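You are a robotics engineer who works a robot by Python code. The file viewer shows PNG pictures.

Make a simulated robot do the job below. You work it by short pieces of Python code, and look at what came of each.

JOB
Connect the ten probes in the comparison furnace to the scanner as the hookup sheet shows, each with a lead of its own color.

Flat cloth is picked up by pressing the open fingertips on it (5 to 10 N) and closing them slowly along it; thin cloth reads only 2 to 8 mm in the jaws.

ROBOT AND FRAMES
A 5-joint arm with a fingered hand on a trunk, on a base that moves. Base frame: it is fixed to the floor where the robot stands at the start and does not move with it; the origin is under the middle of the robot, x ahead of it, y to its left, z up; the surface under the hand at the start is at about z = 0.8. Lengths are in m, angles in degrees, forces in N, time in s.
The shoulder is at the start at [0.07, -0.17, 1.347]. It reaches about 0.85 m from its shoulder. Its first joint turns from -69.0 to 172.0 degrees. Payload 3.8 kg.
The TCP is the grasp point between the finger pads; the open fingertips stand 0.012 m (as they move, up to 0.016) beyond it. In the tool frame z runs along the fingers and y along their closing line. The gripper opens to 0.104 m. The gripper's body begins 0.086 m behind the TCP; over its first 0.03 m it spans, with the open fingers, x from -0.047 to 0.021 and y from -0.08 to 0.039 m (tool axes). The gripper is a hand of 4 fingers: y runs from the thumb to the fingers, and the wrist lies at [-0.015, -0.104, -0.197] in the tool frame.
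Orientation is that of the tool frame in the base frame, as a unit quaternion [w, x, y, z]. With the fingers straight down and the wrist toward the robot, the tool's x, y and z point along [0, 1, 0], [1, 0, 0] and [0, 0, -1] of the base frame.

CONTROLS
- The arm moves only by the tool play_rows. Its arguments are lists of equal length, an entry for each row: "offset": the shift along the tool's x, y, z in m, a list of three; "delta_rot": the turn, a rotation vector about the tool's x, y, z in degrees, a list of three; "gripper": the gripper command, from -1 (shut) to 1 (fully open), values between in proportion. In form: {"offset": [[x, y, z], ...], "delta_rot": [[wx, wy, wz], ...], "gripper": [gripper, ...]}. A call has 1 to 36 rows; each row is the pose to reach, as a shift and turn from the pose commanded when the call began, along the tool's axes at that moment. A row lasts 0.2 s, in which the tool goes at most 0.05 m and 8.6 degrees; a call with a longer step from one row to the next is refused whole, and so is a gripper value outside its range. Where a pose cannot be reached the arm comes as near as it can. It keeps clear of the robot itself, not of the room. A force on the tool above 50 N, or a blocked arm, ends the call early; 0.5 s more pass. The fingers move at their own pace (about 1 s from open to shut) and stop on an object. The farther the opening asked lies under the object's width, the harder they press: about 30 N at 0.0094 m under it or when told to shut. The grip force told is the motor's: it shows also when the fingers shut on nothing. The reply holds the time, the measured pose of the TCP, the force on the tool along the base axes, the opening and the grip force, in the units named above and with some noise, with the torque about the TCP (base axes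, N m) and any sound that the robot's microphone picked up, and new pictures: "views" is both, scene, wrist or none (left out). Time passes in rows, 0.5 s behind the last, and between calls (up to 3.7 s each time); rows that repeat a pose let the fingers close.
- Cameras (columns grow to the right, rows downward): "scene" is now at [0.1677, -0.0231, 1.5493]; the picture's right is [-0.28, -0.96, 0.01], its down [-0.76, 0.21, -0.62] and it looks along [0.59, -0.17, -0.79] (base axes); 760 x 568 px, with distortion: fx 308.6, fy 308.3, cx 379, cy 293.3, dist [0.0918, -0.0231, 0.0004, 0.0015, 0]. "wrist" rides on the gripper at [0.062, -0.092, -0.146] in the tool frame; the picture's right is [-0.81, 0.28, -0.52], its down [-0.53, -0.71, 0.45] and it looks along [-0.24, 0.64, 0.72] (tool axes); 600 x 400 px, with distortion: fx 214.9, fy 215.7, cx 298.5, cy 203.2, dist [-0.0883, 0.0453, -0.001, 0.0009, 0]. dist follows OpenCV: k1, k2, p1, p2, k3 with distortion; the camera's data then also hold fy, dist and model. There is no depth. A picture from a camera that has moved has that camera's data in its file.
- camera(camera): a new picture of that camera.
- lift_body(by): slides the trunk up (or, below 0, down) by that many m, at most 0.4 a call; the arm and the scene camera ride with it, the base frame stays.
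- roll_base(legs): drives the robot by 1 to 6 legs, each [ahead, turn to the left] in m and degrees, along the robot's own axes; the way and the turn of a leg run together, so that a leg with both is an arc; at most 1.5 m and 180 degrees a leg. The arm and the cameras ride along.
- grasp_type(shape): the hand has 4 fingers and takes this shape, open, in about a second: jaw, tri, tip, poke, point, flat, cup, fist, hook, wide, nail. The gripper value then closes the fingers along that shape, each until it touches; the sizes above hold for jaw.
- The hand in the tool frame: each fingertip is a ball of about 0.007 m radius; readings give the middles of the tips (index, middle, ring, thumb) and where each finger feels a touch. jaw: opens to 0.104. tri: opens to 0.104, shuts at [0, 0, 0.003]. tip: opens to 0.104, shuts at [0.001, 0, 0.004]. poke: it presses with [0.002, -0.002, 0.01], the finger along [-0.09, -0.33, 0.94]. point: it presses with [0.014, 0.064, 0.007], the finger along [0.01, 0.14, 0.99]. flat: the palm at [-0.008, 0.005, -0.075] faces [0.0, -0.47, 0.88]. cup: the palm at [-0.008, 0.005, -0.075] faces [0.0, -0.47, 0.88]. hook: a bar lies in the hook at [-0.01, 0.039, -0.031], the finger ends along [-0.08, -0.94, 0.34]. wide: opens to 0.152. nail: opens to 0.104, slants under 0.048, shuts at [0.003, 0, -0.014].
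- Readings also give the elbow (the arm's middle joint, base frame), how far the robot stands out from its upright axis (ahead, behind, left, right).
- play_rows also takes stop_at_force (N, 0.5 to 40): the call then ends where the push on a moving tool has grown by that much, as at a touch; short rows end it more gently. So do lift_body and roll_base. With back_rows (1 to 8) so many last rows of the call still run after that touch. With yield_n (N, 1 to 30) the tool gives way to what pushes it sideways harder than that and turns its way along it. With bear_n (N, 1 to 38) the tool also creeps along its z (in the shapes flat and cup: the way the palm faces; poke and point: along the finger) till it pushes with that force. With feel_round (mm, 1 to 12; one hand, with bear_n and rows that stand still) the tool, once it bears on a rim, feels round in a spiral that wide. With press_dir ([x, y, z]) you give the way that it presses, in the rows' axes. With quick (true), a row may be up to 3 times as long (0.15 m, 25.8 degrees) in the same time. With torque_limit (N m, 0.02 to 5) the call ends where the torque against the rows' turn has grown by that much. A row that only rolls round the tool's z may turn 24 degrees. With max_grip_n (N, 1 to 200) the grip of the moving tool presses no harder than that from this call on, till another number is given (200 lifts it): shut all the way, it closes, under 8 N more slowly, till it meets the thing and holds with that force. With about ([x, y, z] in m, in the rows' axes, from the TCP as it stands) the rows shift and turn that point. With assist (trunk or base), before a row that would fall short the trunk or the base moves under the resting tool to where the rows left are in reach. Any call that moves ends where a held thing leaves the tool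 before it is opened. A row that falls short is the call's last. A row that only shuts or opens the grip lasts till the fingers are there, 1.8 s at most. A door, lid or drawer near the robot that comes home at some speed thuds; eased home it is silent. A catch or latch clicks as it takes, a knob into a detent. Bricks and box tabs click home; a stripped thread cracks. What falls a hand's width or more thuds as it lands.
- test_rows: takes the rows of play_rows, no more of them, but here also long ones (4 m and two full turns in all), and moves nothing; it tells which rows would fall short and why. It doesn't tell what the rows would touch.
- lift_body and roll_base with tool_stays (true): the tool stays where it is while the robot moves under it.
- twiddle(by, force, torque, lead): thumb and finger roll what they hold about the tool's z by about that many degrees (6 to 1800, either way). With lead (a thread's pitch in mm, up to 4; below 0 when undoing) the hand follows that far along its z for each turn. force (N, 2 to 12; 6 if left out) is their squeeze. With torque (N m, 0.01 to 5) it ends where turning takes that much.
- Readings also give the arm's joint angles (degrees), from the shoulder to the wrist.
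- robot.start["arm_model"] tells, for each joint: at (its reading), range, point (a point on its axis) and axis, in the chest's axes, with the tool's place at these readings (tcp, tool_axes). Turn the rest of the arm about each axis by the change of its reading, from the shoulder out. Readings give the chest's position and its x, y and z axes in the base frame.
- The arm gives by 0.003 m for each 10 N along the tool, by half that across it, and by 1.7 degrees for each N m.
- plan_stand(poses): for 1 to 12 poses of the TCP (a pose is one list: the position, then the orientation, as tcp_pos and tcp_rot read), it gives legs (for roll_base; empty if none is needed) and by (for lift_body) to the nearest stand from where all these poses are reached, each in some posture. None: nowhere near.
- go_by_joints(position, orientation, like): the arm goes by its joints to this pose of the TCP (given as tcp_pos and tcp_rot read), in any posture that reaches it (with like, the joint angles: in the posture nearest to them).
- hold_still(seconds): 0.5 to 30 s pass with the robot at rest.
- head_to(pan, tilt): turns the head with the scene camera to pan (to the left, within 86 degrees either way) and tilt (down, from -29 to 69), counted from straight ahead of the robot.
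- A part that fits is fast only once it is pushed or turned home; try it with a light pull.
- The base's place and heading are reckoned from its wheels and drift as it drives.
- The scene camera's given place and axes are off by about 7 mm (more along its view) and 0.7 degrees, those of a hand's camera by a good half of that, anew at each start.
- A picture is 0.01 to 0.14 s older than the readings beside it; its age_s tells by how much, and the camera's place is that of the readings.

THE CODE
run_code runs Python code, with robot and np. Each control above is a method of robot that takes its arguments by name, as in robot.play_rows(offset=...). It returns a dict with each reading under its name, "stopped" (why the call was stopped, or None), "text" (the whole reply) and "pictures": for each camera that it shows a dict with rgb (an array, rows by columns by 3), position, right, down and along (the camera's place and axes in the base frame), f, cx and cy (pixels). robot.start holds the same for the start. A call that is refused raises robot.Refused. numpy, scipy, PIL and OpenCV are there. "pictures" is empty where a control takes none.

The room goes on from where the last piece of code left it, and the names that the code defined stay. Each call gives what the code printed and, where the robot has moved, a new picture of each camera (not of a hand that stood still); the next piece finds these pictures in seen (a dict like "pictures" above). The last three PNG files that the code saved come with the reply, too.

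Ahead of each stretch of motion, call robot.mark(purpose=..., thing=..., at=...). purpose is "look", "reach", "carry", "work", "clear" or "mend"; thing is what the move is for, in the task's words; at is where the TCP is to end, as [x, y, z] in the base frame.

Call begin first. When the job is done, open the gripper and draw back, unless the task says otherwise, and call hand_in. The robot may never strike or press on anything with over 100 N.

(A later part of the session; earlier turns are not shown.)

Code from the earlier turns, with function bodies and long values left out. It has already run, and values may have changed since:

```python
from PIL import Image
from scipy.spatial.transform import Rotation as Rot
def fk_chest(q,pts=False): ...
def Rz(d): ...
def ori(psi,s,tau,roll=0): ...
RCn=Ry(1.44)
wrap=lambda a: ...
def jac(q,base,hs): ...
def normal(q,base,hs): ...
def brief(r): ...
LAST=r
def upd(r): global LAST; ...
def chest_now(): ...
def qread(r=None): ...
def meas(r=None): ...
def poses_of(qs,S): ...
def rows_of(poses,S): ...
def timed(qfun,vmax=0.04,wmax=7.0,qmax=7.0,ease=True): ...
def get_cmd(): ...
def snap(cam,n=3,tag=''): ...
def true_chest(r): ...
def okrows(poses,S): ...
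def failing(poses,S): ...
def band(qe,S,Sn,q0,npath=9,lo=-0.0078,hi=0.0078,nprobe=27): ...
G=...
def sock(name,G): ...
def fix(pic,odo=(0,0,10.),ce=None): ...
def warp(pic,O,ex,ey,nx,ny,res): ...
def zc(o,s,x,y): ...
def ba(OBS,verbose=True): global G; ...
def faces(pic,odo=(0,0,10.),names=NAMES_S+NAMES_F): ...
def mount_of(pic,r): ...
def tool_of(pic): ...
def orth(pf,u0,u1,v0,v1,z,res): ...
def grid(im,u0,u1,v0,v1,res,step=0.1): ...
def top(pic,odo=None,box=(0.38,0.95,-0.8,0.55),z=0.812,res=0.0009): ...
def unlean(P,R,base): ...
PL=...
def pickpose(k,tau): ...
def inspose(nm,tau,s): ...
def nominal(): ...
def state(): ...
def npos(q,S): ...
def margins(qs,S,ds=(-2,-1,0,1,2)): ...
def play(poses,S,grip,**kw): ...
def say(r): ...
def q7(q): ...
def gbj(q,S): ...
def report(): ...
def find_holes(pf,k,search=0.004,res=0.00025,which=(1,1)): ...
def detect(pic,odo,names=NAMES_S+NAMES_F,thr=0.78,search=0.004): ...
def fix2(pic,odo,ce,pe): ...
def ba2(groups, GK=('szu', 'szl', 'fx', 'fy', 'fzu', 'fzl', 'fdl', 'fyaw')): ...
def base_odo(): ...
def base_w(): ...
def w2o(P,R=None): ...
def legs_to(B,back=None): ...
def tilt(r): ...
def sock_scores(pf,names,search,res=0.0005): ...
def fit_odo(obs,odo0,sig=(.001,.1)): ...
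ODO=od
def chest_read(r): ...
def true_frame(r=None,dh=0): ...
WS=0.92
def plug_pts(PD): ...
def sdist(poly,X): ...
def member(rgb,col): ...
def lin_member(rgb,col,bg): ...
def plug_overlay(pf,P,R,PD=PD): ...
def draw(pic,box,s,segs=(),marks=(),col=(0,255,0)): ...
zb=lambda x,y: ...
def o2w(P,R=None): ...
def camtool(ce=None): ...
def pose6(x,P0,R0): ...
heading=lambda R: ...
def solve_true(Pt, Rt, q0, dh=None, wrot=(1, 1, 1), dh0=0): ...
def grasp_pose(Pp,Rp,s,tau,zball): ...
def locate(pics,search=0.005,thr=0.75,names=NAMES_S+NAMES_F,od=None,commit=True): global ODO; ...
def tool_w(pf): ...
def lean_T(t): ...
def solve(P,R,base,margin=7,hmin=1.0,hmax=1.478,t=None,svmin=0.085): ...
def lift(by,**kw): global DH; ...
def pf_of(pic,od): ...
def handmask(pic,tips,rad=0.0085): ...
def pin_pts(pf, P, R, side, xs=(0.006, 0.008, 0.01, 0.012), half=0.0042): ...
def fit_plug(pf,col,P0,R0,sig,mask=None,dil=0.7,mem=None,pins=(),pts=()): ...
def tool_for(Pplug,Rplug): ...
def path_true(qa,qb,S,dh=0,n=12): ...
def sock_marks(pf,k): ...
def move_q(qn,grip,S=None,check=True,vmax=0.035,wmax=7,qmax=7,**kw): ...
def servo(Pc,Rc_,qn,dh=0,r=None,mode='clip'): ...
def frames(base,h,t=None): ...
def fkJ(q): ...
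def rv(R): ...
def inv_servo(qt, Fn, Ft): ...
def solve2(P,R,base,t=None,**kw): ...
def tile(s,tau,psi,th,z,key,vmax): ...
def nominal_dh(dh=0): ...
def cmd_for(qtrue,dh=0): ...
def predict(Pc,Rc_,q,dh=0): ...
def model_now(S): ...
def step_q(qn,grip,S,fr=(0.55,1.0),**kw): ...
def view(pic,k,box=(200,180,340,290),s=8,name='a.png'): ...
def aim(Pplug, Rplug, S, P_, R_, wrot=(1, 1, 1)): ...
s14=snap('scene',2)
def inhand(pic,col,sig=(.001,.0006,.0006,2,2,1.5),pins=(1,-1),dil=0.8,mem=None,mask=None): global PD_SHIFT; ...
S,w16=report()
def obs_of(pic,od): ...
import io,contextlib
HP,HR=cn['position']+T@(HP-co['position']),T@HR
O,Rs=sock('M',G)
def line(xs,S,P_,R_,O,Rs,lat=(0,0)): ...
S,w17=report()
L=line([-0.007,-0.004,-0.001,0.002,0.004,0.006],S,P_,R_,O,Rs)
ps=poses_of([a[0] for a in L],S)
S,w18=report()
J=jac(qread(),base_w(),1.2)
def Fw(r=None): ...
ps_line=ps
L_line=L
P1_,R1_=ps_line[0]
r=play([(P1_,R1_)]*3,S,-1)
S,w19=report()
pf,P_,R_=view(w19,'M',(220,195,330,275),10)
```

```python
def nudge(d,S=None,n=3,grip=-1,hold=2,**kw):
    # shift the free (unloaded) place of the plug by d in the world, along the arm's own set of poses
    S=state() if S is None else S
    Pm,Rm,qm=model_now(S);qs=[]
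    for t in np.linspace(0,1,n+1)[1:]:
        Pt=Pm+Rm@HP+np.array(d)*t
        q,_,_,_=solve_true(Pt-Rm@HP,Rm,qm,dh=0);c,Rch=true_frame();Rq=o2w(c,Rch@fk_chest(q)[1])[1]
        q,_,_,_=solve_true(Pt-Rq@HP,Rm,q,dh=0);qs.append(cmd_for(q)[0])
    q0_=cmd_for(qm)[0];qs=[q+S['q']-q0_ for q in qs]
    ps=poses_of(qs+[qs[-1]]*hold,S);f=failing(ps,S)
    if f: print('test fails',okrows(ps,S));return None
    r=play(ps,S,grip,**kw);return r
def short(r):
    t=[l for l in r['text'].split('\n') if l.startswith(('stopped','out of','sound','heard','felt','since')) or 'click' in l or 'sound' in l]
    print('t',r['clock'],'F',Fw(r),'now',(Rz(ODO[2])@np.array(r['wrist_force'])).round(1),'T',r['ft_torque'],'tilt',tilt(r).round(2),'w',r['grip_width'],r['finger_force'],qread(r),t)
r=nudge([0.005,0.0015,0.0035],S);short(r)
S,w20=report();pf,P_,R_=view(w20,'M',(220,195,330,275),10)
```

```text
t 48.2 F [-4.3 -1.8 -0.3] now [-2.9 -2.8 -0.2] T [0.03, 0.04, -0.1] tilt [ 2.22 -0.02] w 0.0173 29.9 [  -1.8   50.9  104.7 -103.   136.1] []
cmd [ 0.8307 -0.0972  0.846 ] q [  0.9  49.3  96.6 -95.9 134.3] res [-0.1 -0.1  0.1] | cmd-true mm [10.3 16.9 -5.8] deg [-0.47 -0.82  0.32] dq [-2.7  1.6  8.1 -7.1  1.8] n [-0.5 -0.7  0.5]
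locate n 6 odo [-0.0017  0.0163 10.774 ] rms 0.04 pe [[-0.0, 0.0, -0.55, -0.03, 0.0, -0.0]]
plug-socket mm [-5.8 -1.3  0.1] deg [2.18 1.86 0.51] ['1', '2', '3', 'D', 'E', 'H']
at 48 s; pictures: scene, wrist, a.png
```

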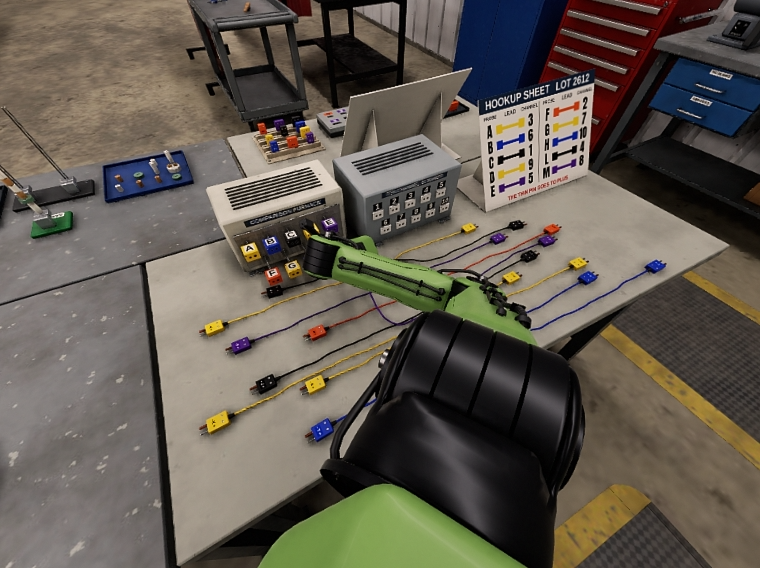

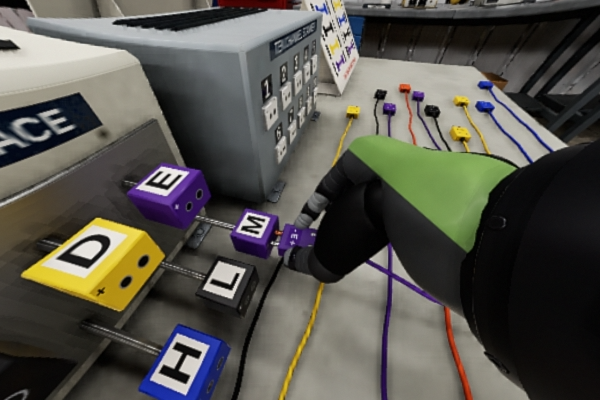

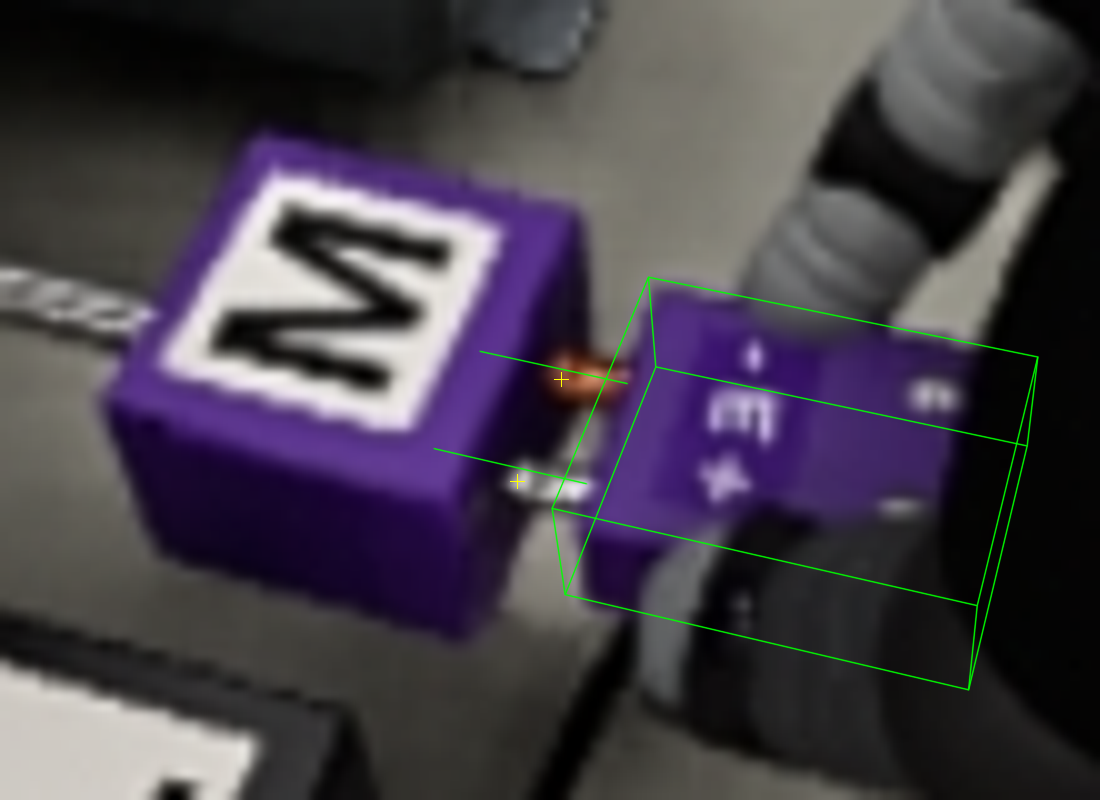

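```python
ims=[]
for pic in (w17,w18,w19,w20):
    with contextlib.redirect_stdout(io.StringIO()): (pfx,),_=locate([pic],commit=False)
    hm=handmask(pic,pic['read']['fingertips']);m=member(pic['rgb'],'p');hm[:,:276]=True
    old=pose6;pose6=lambda x,P0,R0:(lambda R:(P0+R0@(x[:3]+[0.008,0,0])-R@[0.008,0,0],R))(R0@Rot.from_rotvec(np.radians(x[3:6])).as_matrix())
    P,R,x,sd,rms=fit_plug(pfx,'p',O-[0.008,0,0],Rs,[.002,.0002,.0002,1.5,6,3],hm,dil=0.8);pose6=old
    Pt_,Rt_=tool_w(pfx);print((x[:3]*1e3).round(1),x[3:].round(1),sd[3:].round(1),'pinch vs axis',((Pt_+Rt_@[0,0,0.004]-O)*1e3).round(1),Fw(pic['read']))
    im=draw(pic,(255,212,325,265),8,plug_overlay(pfx,O+[x[0]-0.008,0,0],Rs));ims.append(im)
Image.fromarray(np.vstack([np.hstack(ims[:2]),np.hstack(ims[2:])])).save('a.png')
```

```text
[-0.1 -0.1  0.1] [-0.6 -2.6  2.1] [1.6 2.  1.3] pinch vs axis [-23.2  -0.7  -0.5] [2.8 1.5 4.2]
[ 0.  -0.1  0.1] [-0.2 -3.9  2.5] [1.5 1.6 1. ] pinch vs axis [-21.8  -1.4  -1.7] [-5.3  5.9 16.8]
[ 0.  -0.1  0.1] [-0.5 -3.4  1.7] [1.6 1.9 1.2] pinch vs axis [-22.5  -0.6  -0.6] [ 2.6 -0.9  4.4]
[ 0.7 -0.2  0.1] [-0.3  0.8  3.2] [1.5 1.7 1. ] pinch vs axis [-20.4  -0.7   2.2] [-4.3 -1.8 -0.3]
at 48 s; pictures: a.png
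```

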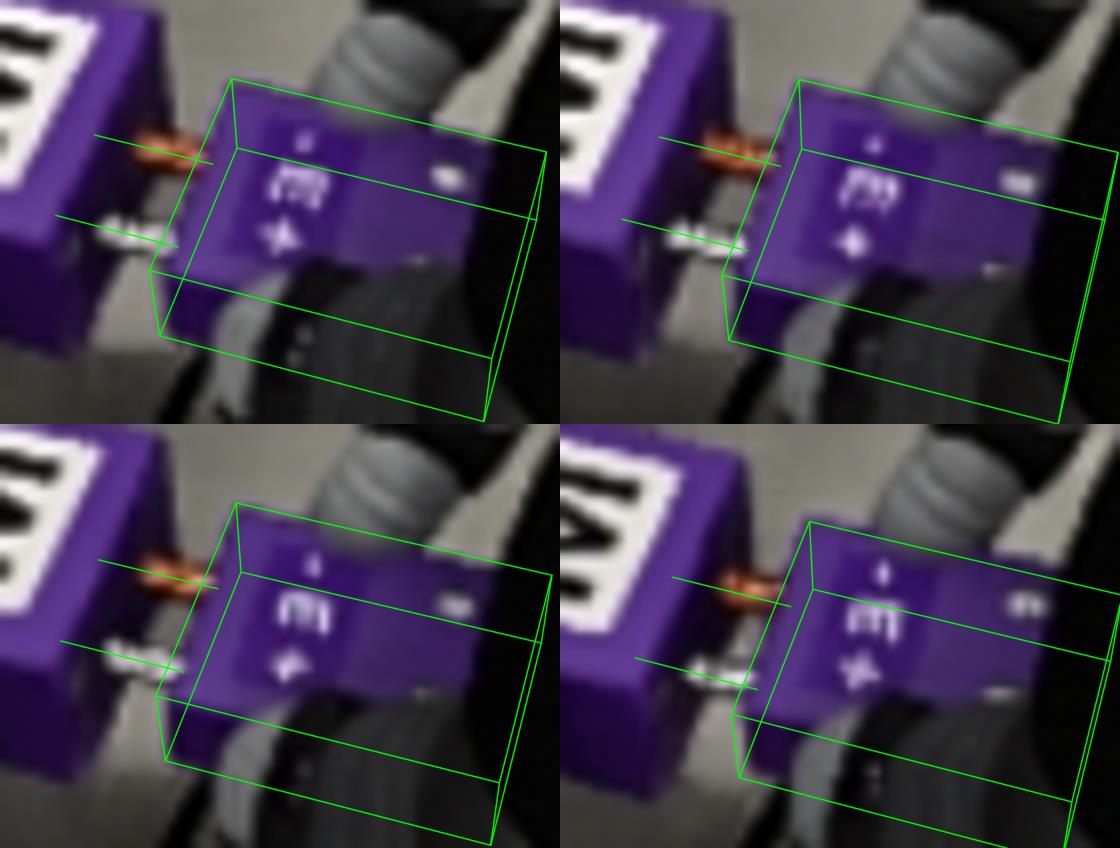

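```python
def seat(pic,k,col,mask_left=None,box=(255,212,325,265)):
    O,Rs=sock(k,G)
    with contextlib.redirect_stdout(io.StringIO()): (pfx,),_=locate([pic])
    Pt_,Rt_=tool_w(pfx);pin=Pt_+Rt_@[0,0,0.004]-O;gx=(Pt_+Rt_@HP-O)[0]
    print('pinch vs axis',(pin*1e3).round(1),'gap by hand %.1f'%(gx*1e3))
    Image.fromarray(np.hstack([draw(pic,box,9,plug_overlay(pfx,O,Rs)),draw(pic,box,9)])).save('a.png');return pfx
r=nudge([0.008,0.002,0.002],S,n=4);short(r)
S,w21=report();pf=seat(w21,'M','p')
```

```text
t 49.5 F [-13.6  -1.2   0.2] now [-14.1  -0.3  -0.2] T [0.06, 0.01, -0.1] tilt [ 2.17 -0.09] w 0.0176 29.7 [  -0.2   50.3  103.1 -103.1  134.9] []
cmd [ 0.8394 -0.0971  0.8488] q [  2.8  48.9  95.  -95.3 132.8] res [ 0.1  0.1 -0.1] | cmd-true mm [16.4 16.7 -3.2] deg [-0.32 -1.37  0.99] dq [-3.   1.4  8.1 -7.8  2.1] n [-0.52 -0.7   0.49]
pinch vs axis [-16.9  -0.4   2.4] gap by hand -2.4
at 50 s; pictures: scene, wrist, a.png
```

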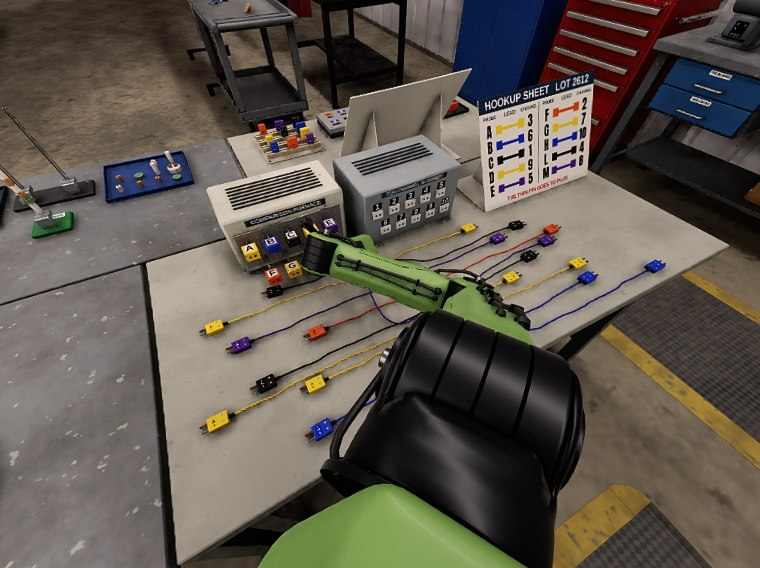

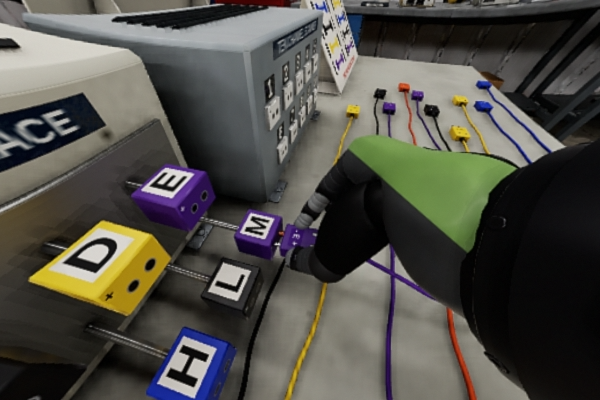

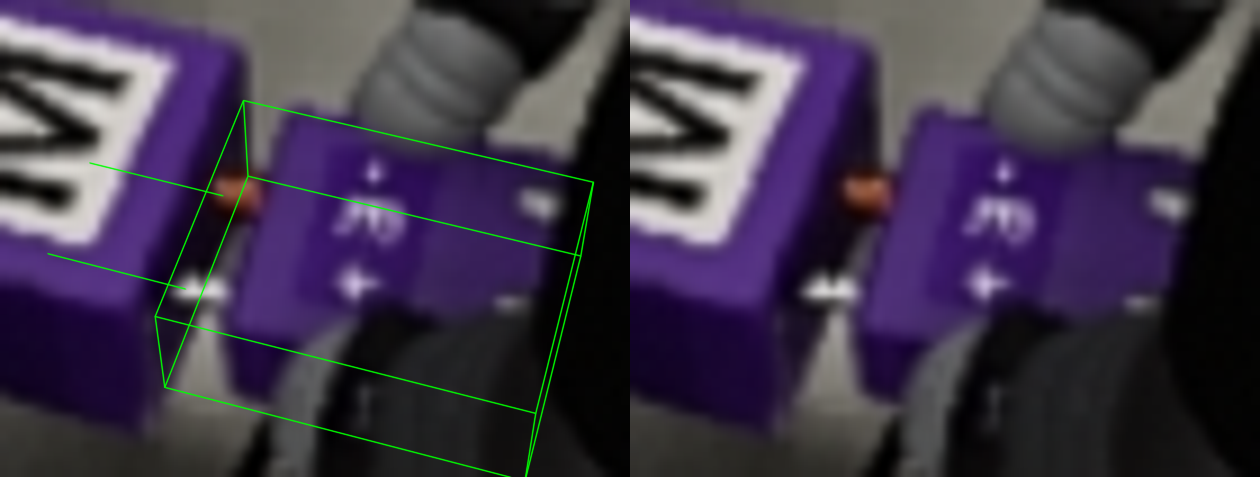

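```python
def servo_normal(q):
    c,Rch=true_frame();n,_=normal(q,(0,0,0),1.3);M=Rch@RCn.T;n=np.r_[M@n[:3],M@n[3:]];return n/np.linalg.norm(n[:3])
def nudge(d,S=None,rot=(0,0,0),n=3,grip=-1,hold=2,shift=0.0,**kw):
    S=state() if S is None else S
    Pm,Rm,qm=model_now(S);qs=[];ps=[]
    q0_=cmd_for(qm)[0];Pq,Rq0=poses_of([q0_],S)[0];dP,dR=S['P']-Pq,S['R']@Rq0.T
    for t in np.linspace(0,1,n+1)[1:]:
        Pt=Pm+Rm@HP+np.array(d)*t;Rt=Rot.from_rotvec(np.radians(rot)*t).as_matrix()@Rm
        q,_,_,_=solve_true(Pt-Rt@HP,Rt,qm,dh=0);c,Rch=true_frame();Rq=o2w(c,Rch@fk_chest(q)[1])[1]
        q,_,_,e2=solve_true(Pt-Rq@HP,Rt,q,dh=0);P,R=poses_of([cmd_for(q)[0]],S)[0];P=P+dP;R=dR@R
        if shift:
            nn=servo_normal(q);sg=np.sign((c+Rch@fk_chest(q)[0]-P)@nn[:3])*shift*t
            P=P+sg*nn[:3];R=Rot.from_rotvec(sg*nn[3:]/WS**2).as_matrix()@R
        ps.append((P,R))
    ps+=[ps[-1]]*hold;f=failing(ps,S)
    if f: print('test fails',okrows(ps,S));return None
    print('turn left over',e2.round(1))
    return play(ps,S,grip,**kw)
r=nudge([0.004,0.001,0.001],S,rot=(0,0,-4.5),n=4,shift=0.003);short(r)
S,w22=report();pf=seat(w22,'M','p')
```

```text
turn left over [ 1.8 -0.6  0.4]
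t 51.2 F [-15.   -0.4  -0. ] now [-11.4  -0.5   0.3] T [-0.03, 0.06, -0.07] tilt [ 2.19 -0.06] w 0.0177 30.4 [   3.    48.9  100.8 -105.2  135.5] ['heard: snap']
cmd [ 0.8435 -0.0971  0.8528] q [  6.3  47.6  92.8 -97.9 133.2] res [ 1.   1.2 -0.8] | cmd-true mm [15.  16.8  0.1] deg [-0.03 -1.19  1.08] dq [-3.3  1.3  8.  -7.3  2.3] n [-0.57 -0.7   0.43]
pinch vs axis [-11.9   0.4   2.6] gap by hand 2.6
at 51 s; pictures: scene, wrist, a.png
```

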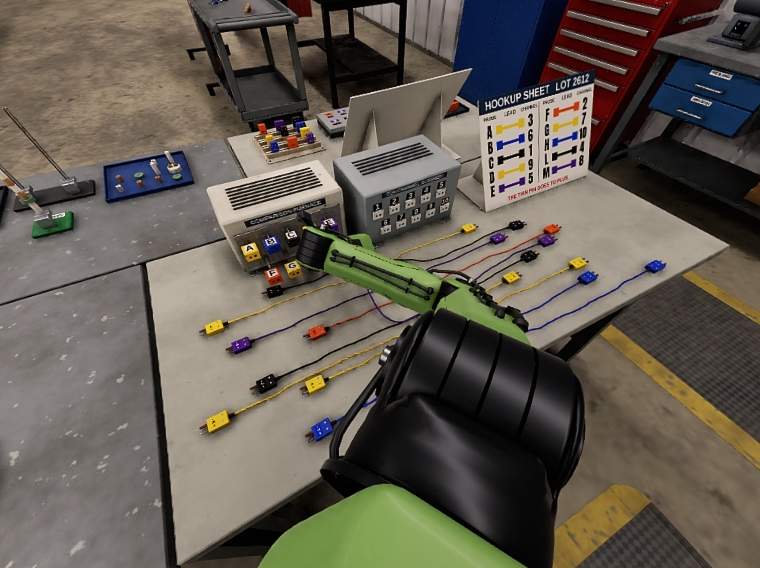

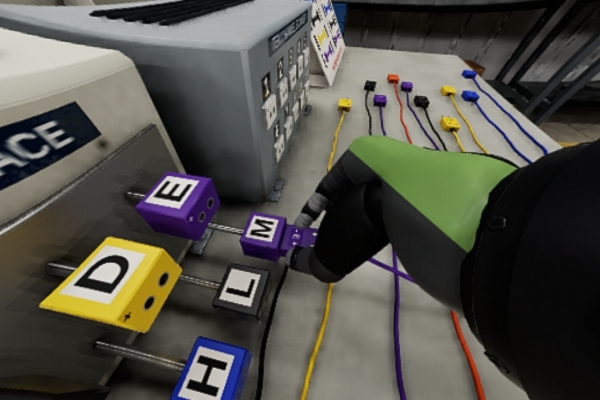

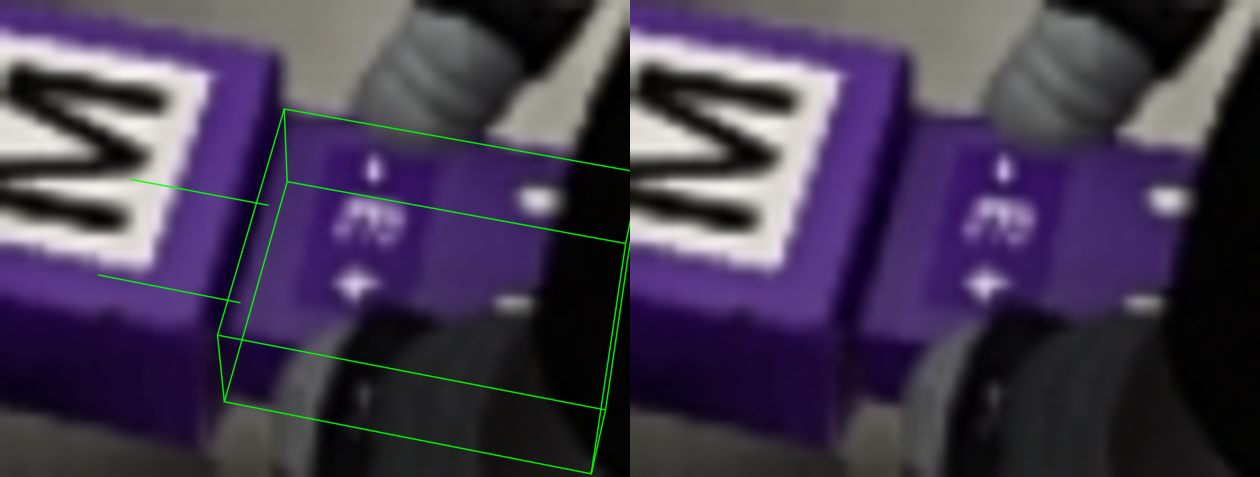

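```python
r=nudge([-0.011,-0.0025,-0.003],S,n=2);short(r)
S,w23=report();pf=seat(w23,'M','p')
```

```text
turn left over [-0.6  0.2 -0.1]
t 52.1 F [ 6.4 -0.2 -2.9] now [ 7.8  1.9 -3.2] T [-0.12, 0.01, 0.13] tilt [2.3  0.09] w 0.0177 30.1 [   0.7   49.8  103.1 -104.8  137.2] []
cmd [ 0.8313 -0.0981  0.8486] q [  3.7  48.1  94.9 -98.8 135.2] res [ 1.1  1.4 -0.9] | cmd-true mm [ 5.6 16.3 -2.1] deg [-0.18 -0.31 -0.24] dq [-3.   1.7  8.2 -6.   2. ] n [-0.54 -0.7   0.46]
pinch vs axis [-15.    1.    1.8] gap by hand -0.5
at 52 s; pictures: scene, wrist, a.png
```

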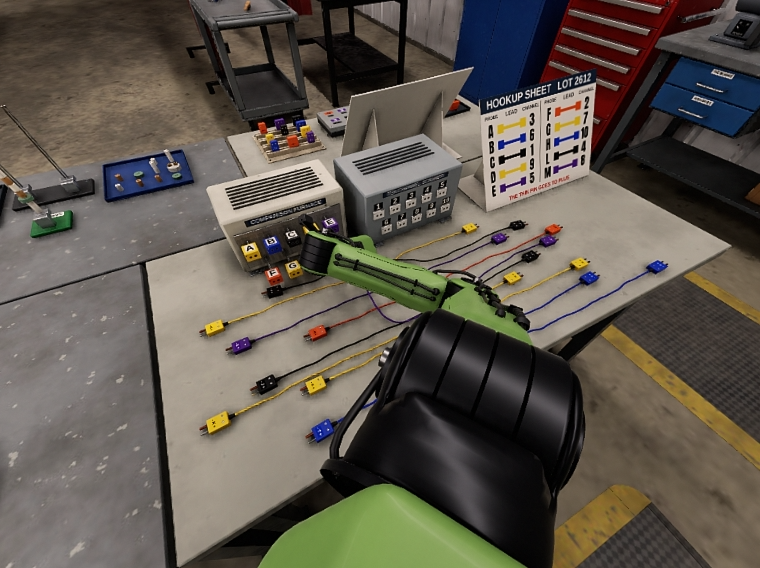

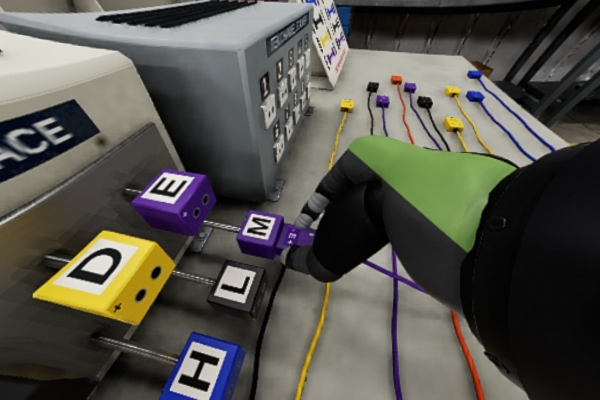

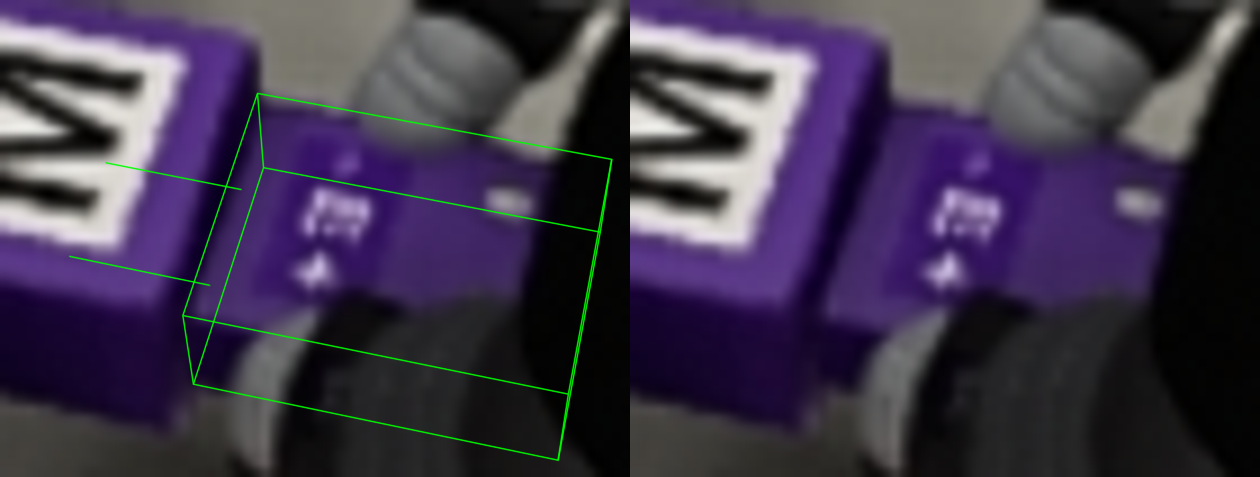

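```python
def retreat_poses(S,d,n=3):
    Pm,Rm,qm=model_now(S);q0_=cmd_for(qm)[0];Pq,Rq0=poses_of([q0_],S)[0];dP,dR=S['P']-Pq,S['R']@Rq0.T;ps=[];q=qm
    for t in ([0.25,0.65,1.0] if n==3 else np.linspace(0,1,n+1)[1:]):
        q,_,_,e2=solve_true(Pm+np.array(d)*t,Rm,q,dh=0);qn,ep,_=cmd_for(q);P,R=poses_of([qn],S)[0];ps.append((P+dP*(1-t),Rot.from_rotvec(rv(dR)*(1-t)).as_matrix()@R))
    print('retreat turn',e2.round(1),'offset %.0f'%(ep*1e3),q.round());return ps
robot.mark(purpose='clear',thing='purple plug in probe M',at=w2o(O+[-0.03,0,0.04]).tolist())
ps=[(S['P'],S['R'])]+retreat_poses(S,[-0.012,0,0.035]);print(okrows(ps,S))
r=play(ps,S,-0.35);say(r)
S,w24=report();pf=seat(w24,'M','p',box=(240,215,330,300));s24=snap('scene',2)
```

```text
retreat turn [-2.5  0.7 -0.4] offset 20 [   1.   52.  109. -113.  137.]
None
clock: 54.5 | tcp_pos: [0.8118, -0.109, 0.8871] | wrist_force: [0.5, -0.8, -0.9] | ft_torque: [-0.02, 0.06, -0.03] | grip_width: 0.0351 | finger_force: 0.1 | fingertips: [[0.0014, 0.0236, 0.0035], [-0.0093, -0.0037, -0.0481], [-0.0247, -0.0067, -0.0555], [0.0001, -0.0253, 0.0032]] | joint angles: [1.4, 51.6, 0.0, 108.9, 0.0, -112.8, 136.7] | joints allow a turn about the tool's z of: [0.0, 0.0] | robot x, y, heading: [0.2076, 0.272, 22.9] | chest position: [0.227, 0.2264, 1.2199] | stops so far: 7
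cmd [ 0.8216 -0.0927  0.8811] q [   3.8   50.2  100.7 -106.1  135. ] res [-0.2 -0.3  0.2] | cmd-true mm [12.  16.3 -5.7] deg [-0.81 -0.49  0.02] dq [-2.4  1.4  8.2 -6.7  1.7] n [-0.55 -0.73  0.4 ]
pinch vs axis [-29.7   2.6  36.2] gap by hand -15.3
at 54 s; pictures: scene, wrist, a.png
```

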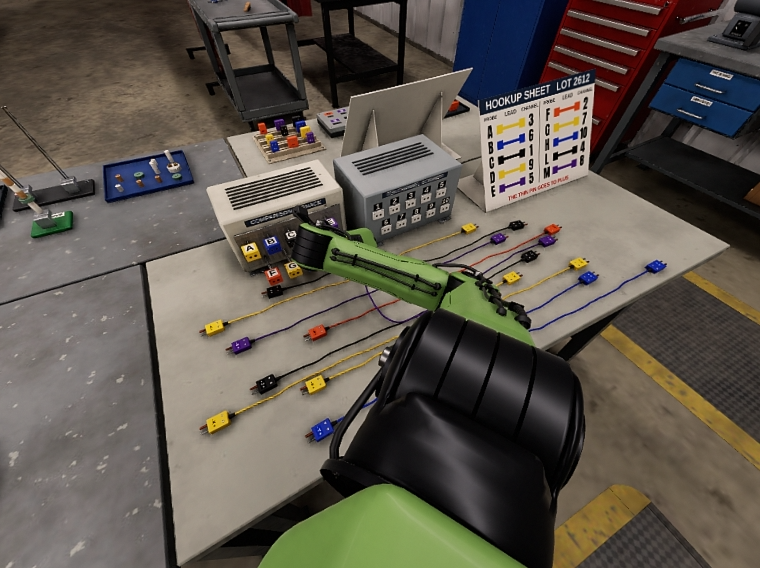

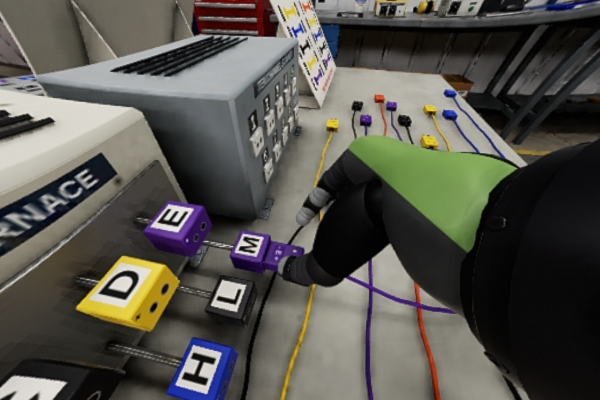

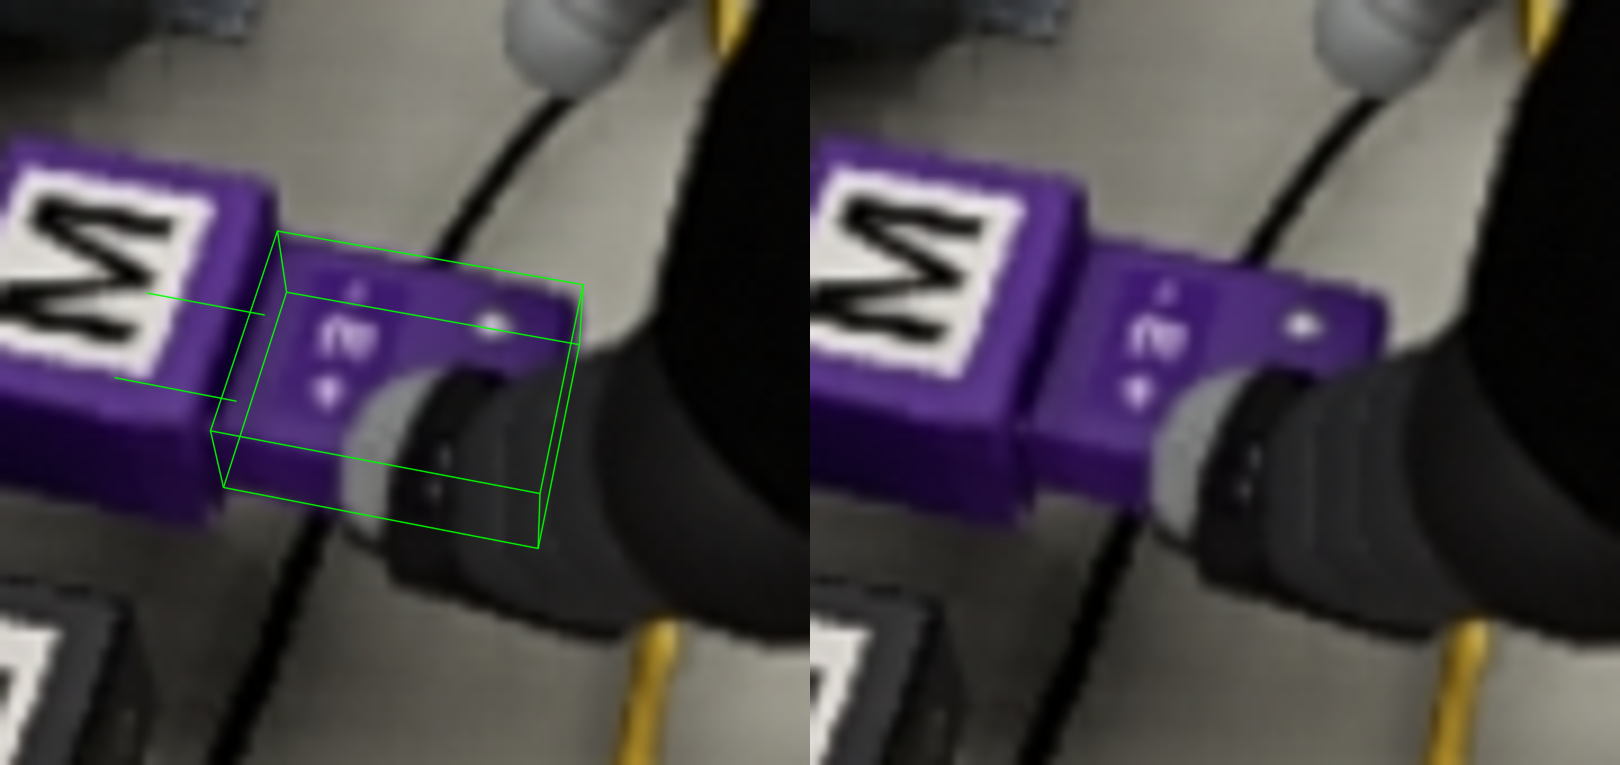

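```python
ST={'w16':(w16,[-2.5731,50.0221,99.4878,-96.7223,137.0891],None),'w19':(w19,L_line[0][0],None)}
cmds={'w16':([0.8158,-0.0969,0.8419],[-2.5,50,99.4,-96.7,137]),'w18':([0.8273,-0.1026,0.8386],[0.89,48.89,95.17,-95.77,134.13])}
rows=[('w16',w16,[-2.5,50,99.4,-96.7,137.0]),('w17',w17,[-0.9,49.6,97.3,-95.8,135.4]),('w18',w18,[0.89,48.89,95.17,-95.77,134.13]),('w19',w19,[-0.4,49.5,97.3,-95.9,135.3]),('w20',w20,[0.9,49.3,96.6,-95.9,134.3]),('w21',w21,[2.8,48.9,95,-95.3,132.8]),('w22',w22,[6.3,47.6,92.8,-97.9,133.2]),('w23',w23,[3.7,48.1,94.9,-98.8,135.2]),('w24',w24,[3.8,50.2,100.7,-106.1,135])]
A_=[];B_=[]
for nm,pic,qn in rows:
    rr=pic['read'];P,R=poses_of([np.array(qn,float)],S)[0];_,_,q,_=servo(P,R,np.array(qn,float),r=rr,mode='iter')
    c,Rch=true_frame(rr);_,_,Jp,Jr=fkJ(q);F=np.array(rr['wrist_force']);T=np.array(rr['ft_torque'])
    if 'mean force' in rr: F=(F+np.array(rr['mean force']))/2
    tau=(Rch@Jp).T@F+(Rch@Jr).T@T;A_.append(tau);B_.append(qread(rr)-q);print(nm,tau.round(1),(qread(rr)-q).round(2),tilt(rr).round(2))
A_=np.array(A_);B_=np.array(B_)
for j in range(5): print(j,np.polyfit(A_[:,j],B_[:,j],1))
Image.fromarray(top(s24)).save('a.png')
```

```text
w16 [-0.1  0.2 -0.1 -0.1  0. ] [ 0.27 -0.17 -0.3   0.1  -0.03] [2.23 0.02]
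w17 [2.5 1.8 1.4 0.8 0.1] [ 0.22 -0.02 -0.36  0.34 -0.13] [2.19 0.02]
w18 [5.4 3.6 5.3 0.5 0.2] [ 0.29 -0.06  0.18 -1.   -0.17] [ 2.03 -0.08]
w19 [2.  2.  0.7 0.5 0.2] [ 0.07 -0.15 -0.57  0.17 -0.06] [2.23 0.02]
w20 [-1.6 -0.2 -0.9 -1.  -0. ] [-0.11 -0.2  -0.43 -0.42 -0.14] [ 2.22 -0.02]
w21 [-4.1 -2.6 -0.5 -2.5 -0.3] [-0.35 -0.29 -0.46 -1.17  0.22] [ 2.17 -0.09]
w22 [-3.9 -2.3 -0.6 -2.5 -0.3] [-0.41 -0.25 -0.6  -0.63  0.28] [ 2.19 -0.06]
w23 [ 1.1  0.1 -0.2  1.3 -0. ] [-0.   -0.05 -0.4   0.99 -0.3 ] [2.3  0.09]
w24 [-0.3 -0.  -0.4 -0.1 -0. ] [ 0.13 -0.21 -0.4   0.09 -0.24] [2.22 0.02]
0 [0.072 0.004]
1 [ 0.0378 -0.1658]
2 [ 0.1027 -0.4245]
3 [ 0.3662 -0.0485]
4 [-0.734  -0.0741]
at 54 s; pictures: a.png
```

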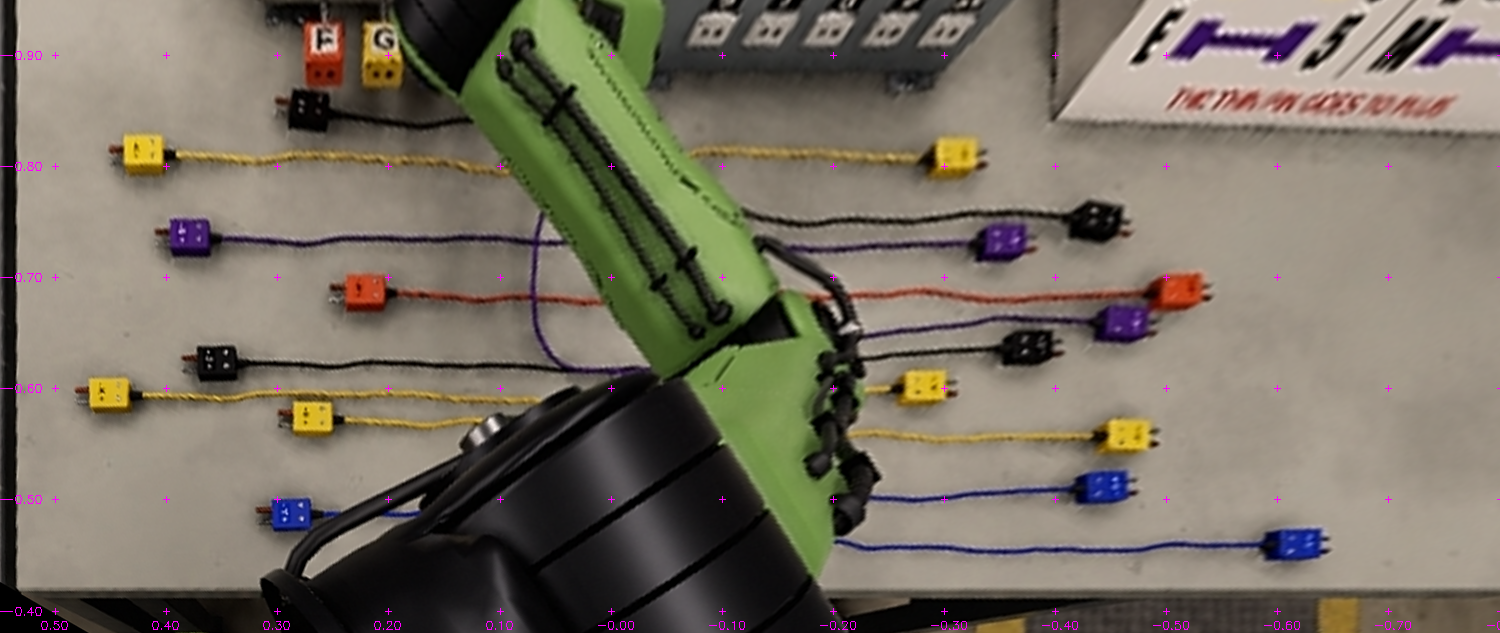

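```python
TILT=np.array([2.23,0.0])
def tabl(s,tau,z,ths,dus_,dvs_):
    for th in ths:
        print('theta',th,'  dv:',' '.join('%9.2f'%d for d in dvs_))
        for du in dus_:
            row=[]
            for dv in dvs_:
                so=solve2(np.array([du,dv,z]),ori(0,s,tau),(0,0,th),margin=5)
                if so:
                    a_=min(so,key=lambda a:a['ep']+a['ru']*0.003);row.append('%2.0f/%3.1f/%2.0f'%(a_['ep']*1e3,min(a_['ru'],9.9),a_['h']*100-100))
                else: row.append('    -    ')
            print('   du %.2f   '%du,' '.join(row))
for tau in (35,48):
    print('tau',tau);tabl('B',tau,0.85,(50,60,70),(0.72,0.69,0.66),np.arange(0.4,-0.06,-0.05))
```

```text
tau 35
theta 50   dv:      0.40      0.35      0.30      0.25      0.20      0.15      0.10      0.05      0.00     -0.05
   du 0.72        -         -         -         -     11/1.3/ 4  9/1.8/ 9  8/3.1/14 10/8.0/18 14/9.9/23 19/9.2/28
   du 0.69        -         -         -         -      9/1.0/ 6  5/1.4/10  4/2.3/15  6/5.8/20 12/7.5/25 17/5.8/30
   du 0.66        -         -         -         -         -      2/0.8/11  1/1.4/16  4/3.4/21  9/4.2/27 16/4.0/32
theta 60   dv:      0.40      0.35      0.30      0.25      0.20      0.15      0.10      0.05      0.00     -0.05
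   du 0.72        -         -     20/1.1/10 16/1.2/12 12/1.7/15 11/3.8/20 15/6.2/25 20/4.2/30 25/3.7/35 31/3.6/38
   du 0.69        -         -     18/0.8/11 13/0.8/13  8/1.0/16  7/2.2/20 12/3.2/26 18/2.8/32 24/2.8/37 30/2.9/41
   du 0.66        -         -         -     10/0.5/14  3/0.3/17  4/0.9/21  9/1.9/27 16/2.1/34 23/2.2/40 30/2.4/44
theta 70   dv:      0.40      0.35      0.30      0.25      0.20      0.15      0.10      0.05      0.00     -0.05
   du 0.72    27/1.1/14 23/1.1/15 18/1.2/17 15/2.1/20 17/3.7/25 21/2.4/31 27/2.3/38 34/2.5/43 39/2.9/45 42/3.4/47
   du 0.69    26/1.0/16 21/0.8/16 15/0.7/18 11/1.0/21 13/1.7/26 20/1.7/33 27/1.9/41 34/2.1/46     -         -    
   du 0.66        -     20/0.7/17 12/0.3/18  7/0.0/21 10/0.8/27 19/1.4/36 29/1.7/45     -         -         -    
tau 48
theta 50   dv:      0.40      0.35      0.30      0.25      0.20      0.15      0.10      0.05      0.00     -0.05
   du 0.72    29/1.0/24     -         -         -     12/0.9/ 3  6/1.1/ 6  1/2.0/10  3/4.3/17 11/3.9/25 19/3.6/31
   du 0.69        -         -         -         -         -      2/0.7/ 6  4/1.2/11  2/2.7/19 10/2.8/28 19/2.7/35
   du 0.66        -         -         -         -         -      4/0.3/ 7  8/0.5/12  4/1.9/20 11/2.2/32 20/2.2/39
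theta 60   dv:      0.40      0.35      0.30      0.25      0.20      0.15      0.10      0.05      0.00     -0.05
   du 0.72        -         -     22/0.8/ 9 14/0.7/ 9  5/0.8/12  4/2.0/17 14/2.0/28 26/2.1/40 33/2.3/44 37/2.8/46
   du 0.69        -     27/1.2/38     -     12/0.5/10  1/0.3/12  2/1.1/18 22/1.6/39 30/1.8/47     -         -    
   du 0.66        -         -     26/1.2/36 12/0.4/10  3/0.2/12  5/0.7/19     -         -         -         -    
theta 70   dv:      0.40      0.35      0.30      0.25      0.20      0.15      0.10      0.05      0.00     -0.05
   du 0.72        -     22/0.8/13 14/0.6/14  7/0.9/17     -         -         -         -         -         -    
   du 0.69    25/1.2/31 22/0.7/15 11/0.3/14 19/1.3/31     -         -         -         -         -         -    
   du 0.66        -     23/0.7/16 21/1.2/30 12/1.1/26     -         -         -         -         -         -
at 54 s; pictures: none, as the robot has not moved
```

```python
ims=[]
for pic,od in ((s14,ODO),(s24,ODO)):
    pfx=fix(pic,od);box=(-0.7,0.6,-1.6,0.6);im=orth(pfx,*box,0.0,0.003);ims.append(grid(im,*box,0.003,0.2))
Image.fromarray(np.hstack(ims)).save('a.png')
PL.update(p2R=(0.659,-0.462,-92),oR=(0.687,-0.511,-88),k2R=(0.636,-0.375,-89),y2R=(0.601,-0.283,-88),y3R=(0.556,-0.466,-90),b1R=(0.510,-0.443,-88),b2R=(0.459,-0.616,-90),y1R=(0.807,-0.310,-90),k1R=(0.751,-0.438,-92),p1R=(0.731,-0.354,-88))
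def tabp(s,tau,psi,ths,dus_,dvs_):
    for th in ths:
        print('theta',th,'  dv:',' '.join('%6.2f'%d for d in dvs_))
        for du in dus_:
            row=[]
            for dv in dvs_:
                so=solve2(np.array([du,dv,0.811]),ori(psi,s,tau),(0,0,th),margin=4,hmax=1.45)
                if so: a_=min(so,key=lambda a:a['ep']);row.append('%3.0f/%2.0f'%(a_['ep']*1e3,a_['h']*100-100))
                else: row.append('   -  ')
            print('   du %.2f   '%du,' '.join(row))
tabp('B',38,-90,(40,50,60,70,80),(0.64,0.58,0.52,0.46,0.40),np.arange(0.15,-0.41,-0.05))
```

```text
theta 40   dv:   0.15   0.10   0.05  -0.00  -0.05  -0.10  -0.15  -0.20  -0.25  -0.30  -0.35  -0.40
   du 0.64       -      -      -      -      -      -      -      -    17/24  21/28  27/31  39/32
   du 0.58       -      -      -      -      -      -      -      -    16/23  13/27  13/29    -  
   du 0.52       -      -      -      -      -      -      -      -    18/22  10/25    -      -  
   du 0.46       -      -      -      -      -      -      -      -      -      -      -      -  
   du 0.40       -      -      -      -      -      -      -      -      -      -      -      -  
theta 50   dv:   0.15   0.10   0.05  -0.00  -0.05  -0.10  -0.15  -0.20  -0.25  -0.30  -0.35  -0.40
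   du 0.64       -      -      -      -      -      -    17/24  18/28  22/31  28/33  36/34    -  
   du 0.58       -      -      -      -      -      -    19/22  14/27  13/30  13/31    -      -  
   du 0.52       -      -      -      -      -      -      -    18/24  11/27    -      -      -  
   du 0.46       -      -      -      -      -      -      -      -      -      -      -      -  
   du 0.40       -      -      -      -      -      -      -      -      -      -      -      -  
theta 60   dv:   0.15   0.10   0.05  -0.00  -0.05  -0.10  -0.15  -0.20  -0.25  -0.30  -0.35  -0.40
   du 0.64       -      -      -      -    17/24  19/29  22/33  26/35  33/36  38/36  40/36    -  
   du 0.58       -      -      -      -      -    17/27  16/30  16/33  17/34    -      -      -  
   du 0.52       -      -      -      -      -      -    18/27  14/29    -      -      -      -  
   du 0.46       -      -      -      -      -      -      -      -      -      -      -      -  
   du 0.40       -      -      -      -      -      -      -      -      -      -      -      -  
theta 70   dv:   0.15   0.10   0.05  -0.00  -0.05  -0.10  -0.15  -0.20  -0.25  -0.30  -0.35  -0.40
   du 0.64       -      -    18/26  21/31  25/35  29/37  35/39  41/39  44/39  43/38    -      -  
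   du 0.58       -      -      -    18/28  18/32  19/34  21/36  22/36    -      -      -      -  
   du 0.52       -      -      -      -      -    18/30  16/31    -      -      -      -      -  
   du 0.46       -      -      -      -      -      -      -      -      -      -      -      -  
   du 0.40       -      -      -      -      -      -      -      -      -      -      -      -  
theta 80   dv:   0.15   0.10   0.05  -0.00  -0.05  -0.10  -0.15  -0.20  -0.25  -0.30  -0.35  -0.40
   du 0.64     21/28  26/34  31/37  37/40  44/42  50/42  53/43  52/42  51/40    -      -      -  
   du 0.58       -    19/31  21/34  23/37  26/39  28/39  30/39    -      -      -      -      -  
   du 0.52       -      -      -    20/32  19/34  18/35    -      -      -      -      -      -  
   du 0.46       -      -      -      -      -      -      -      -      -      -      -      -  
   du 0.40       -      -      -      -      -      -      -      -      -      -      -      -
at 54 s; pictures: a.png
```

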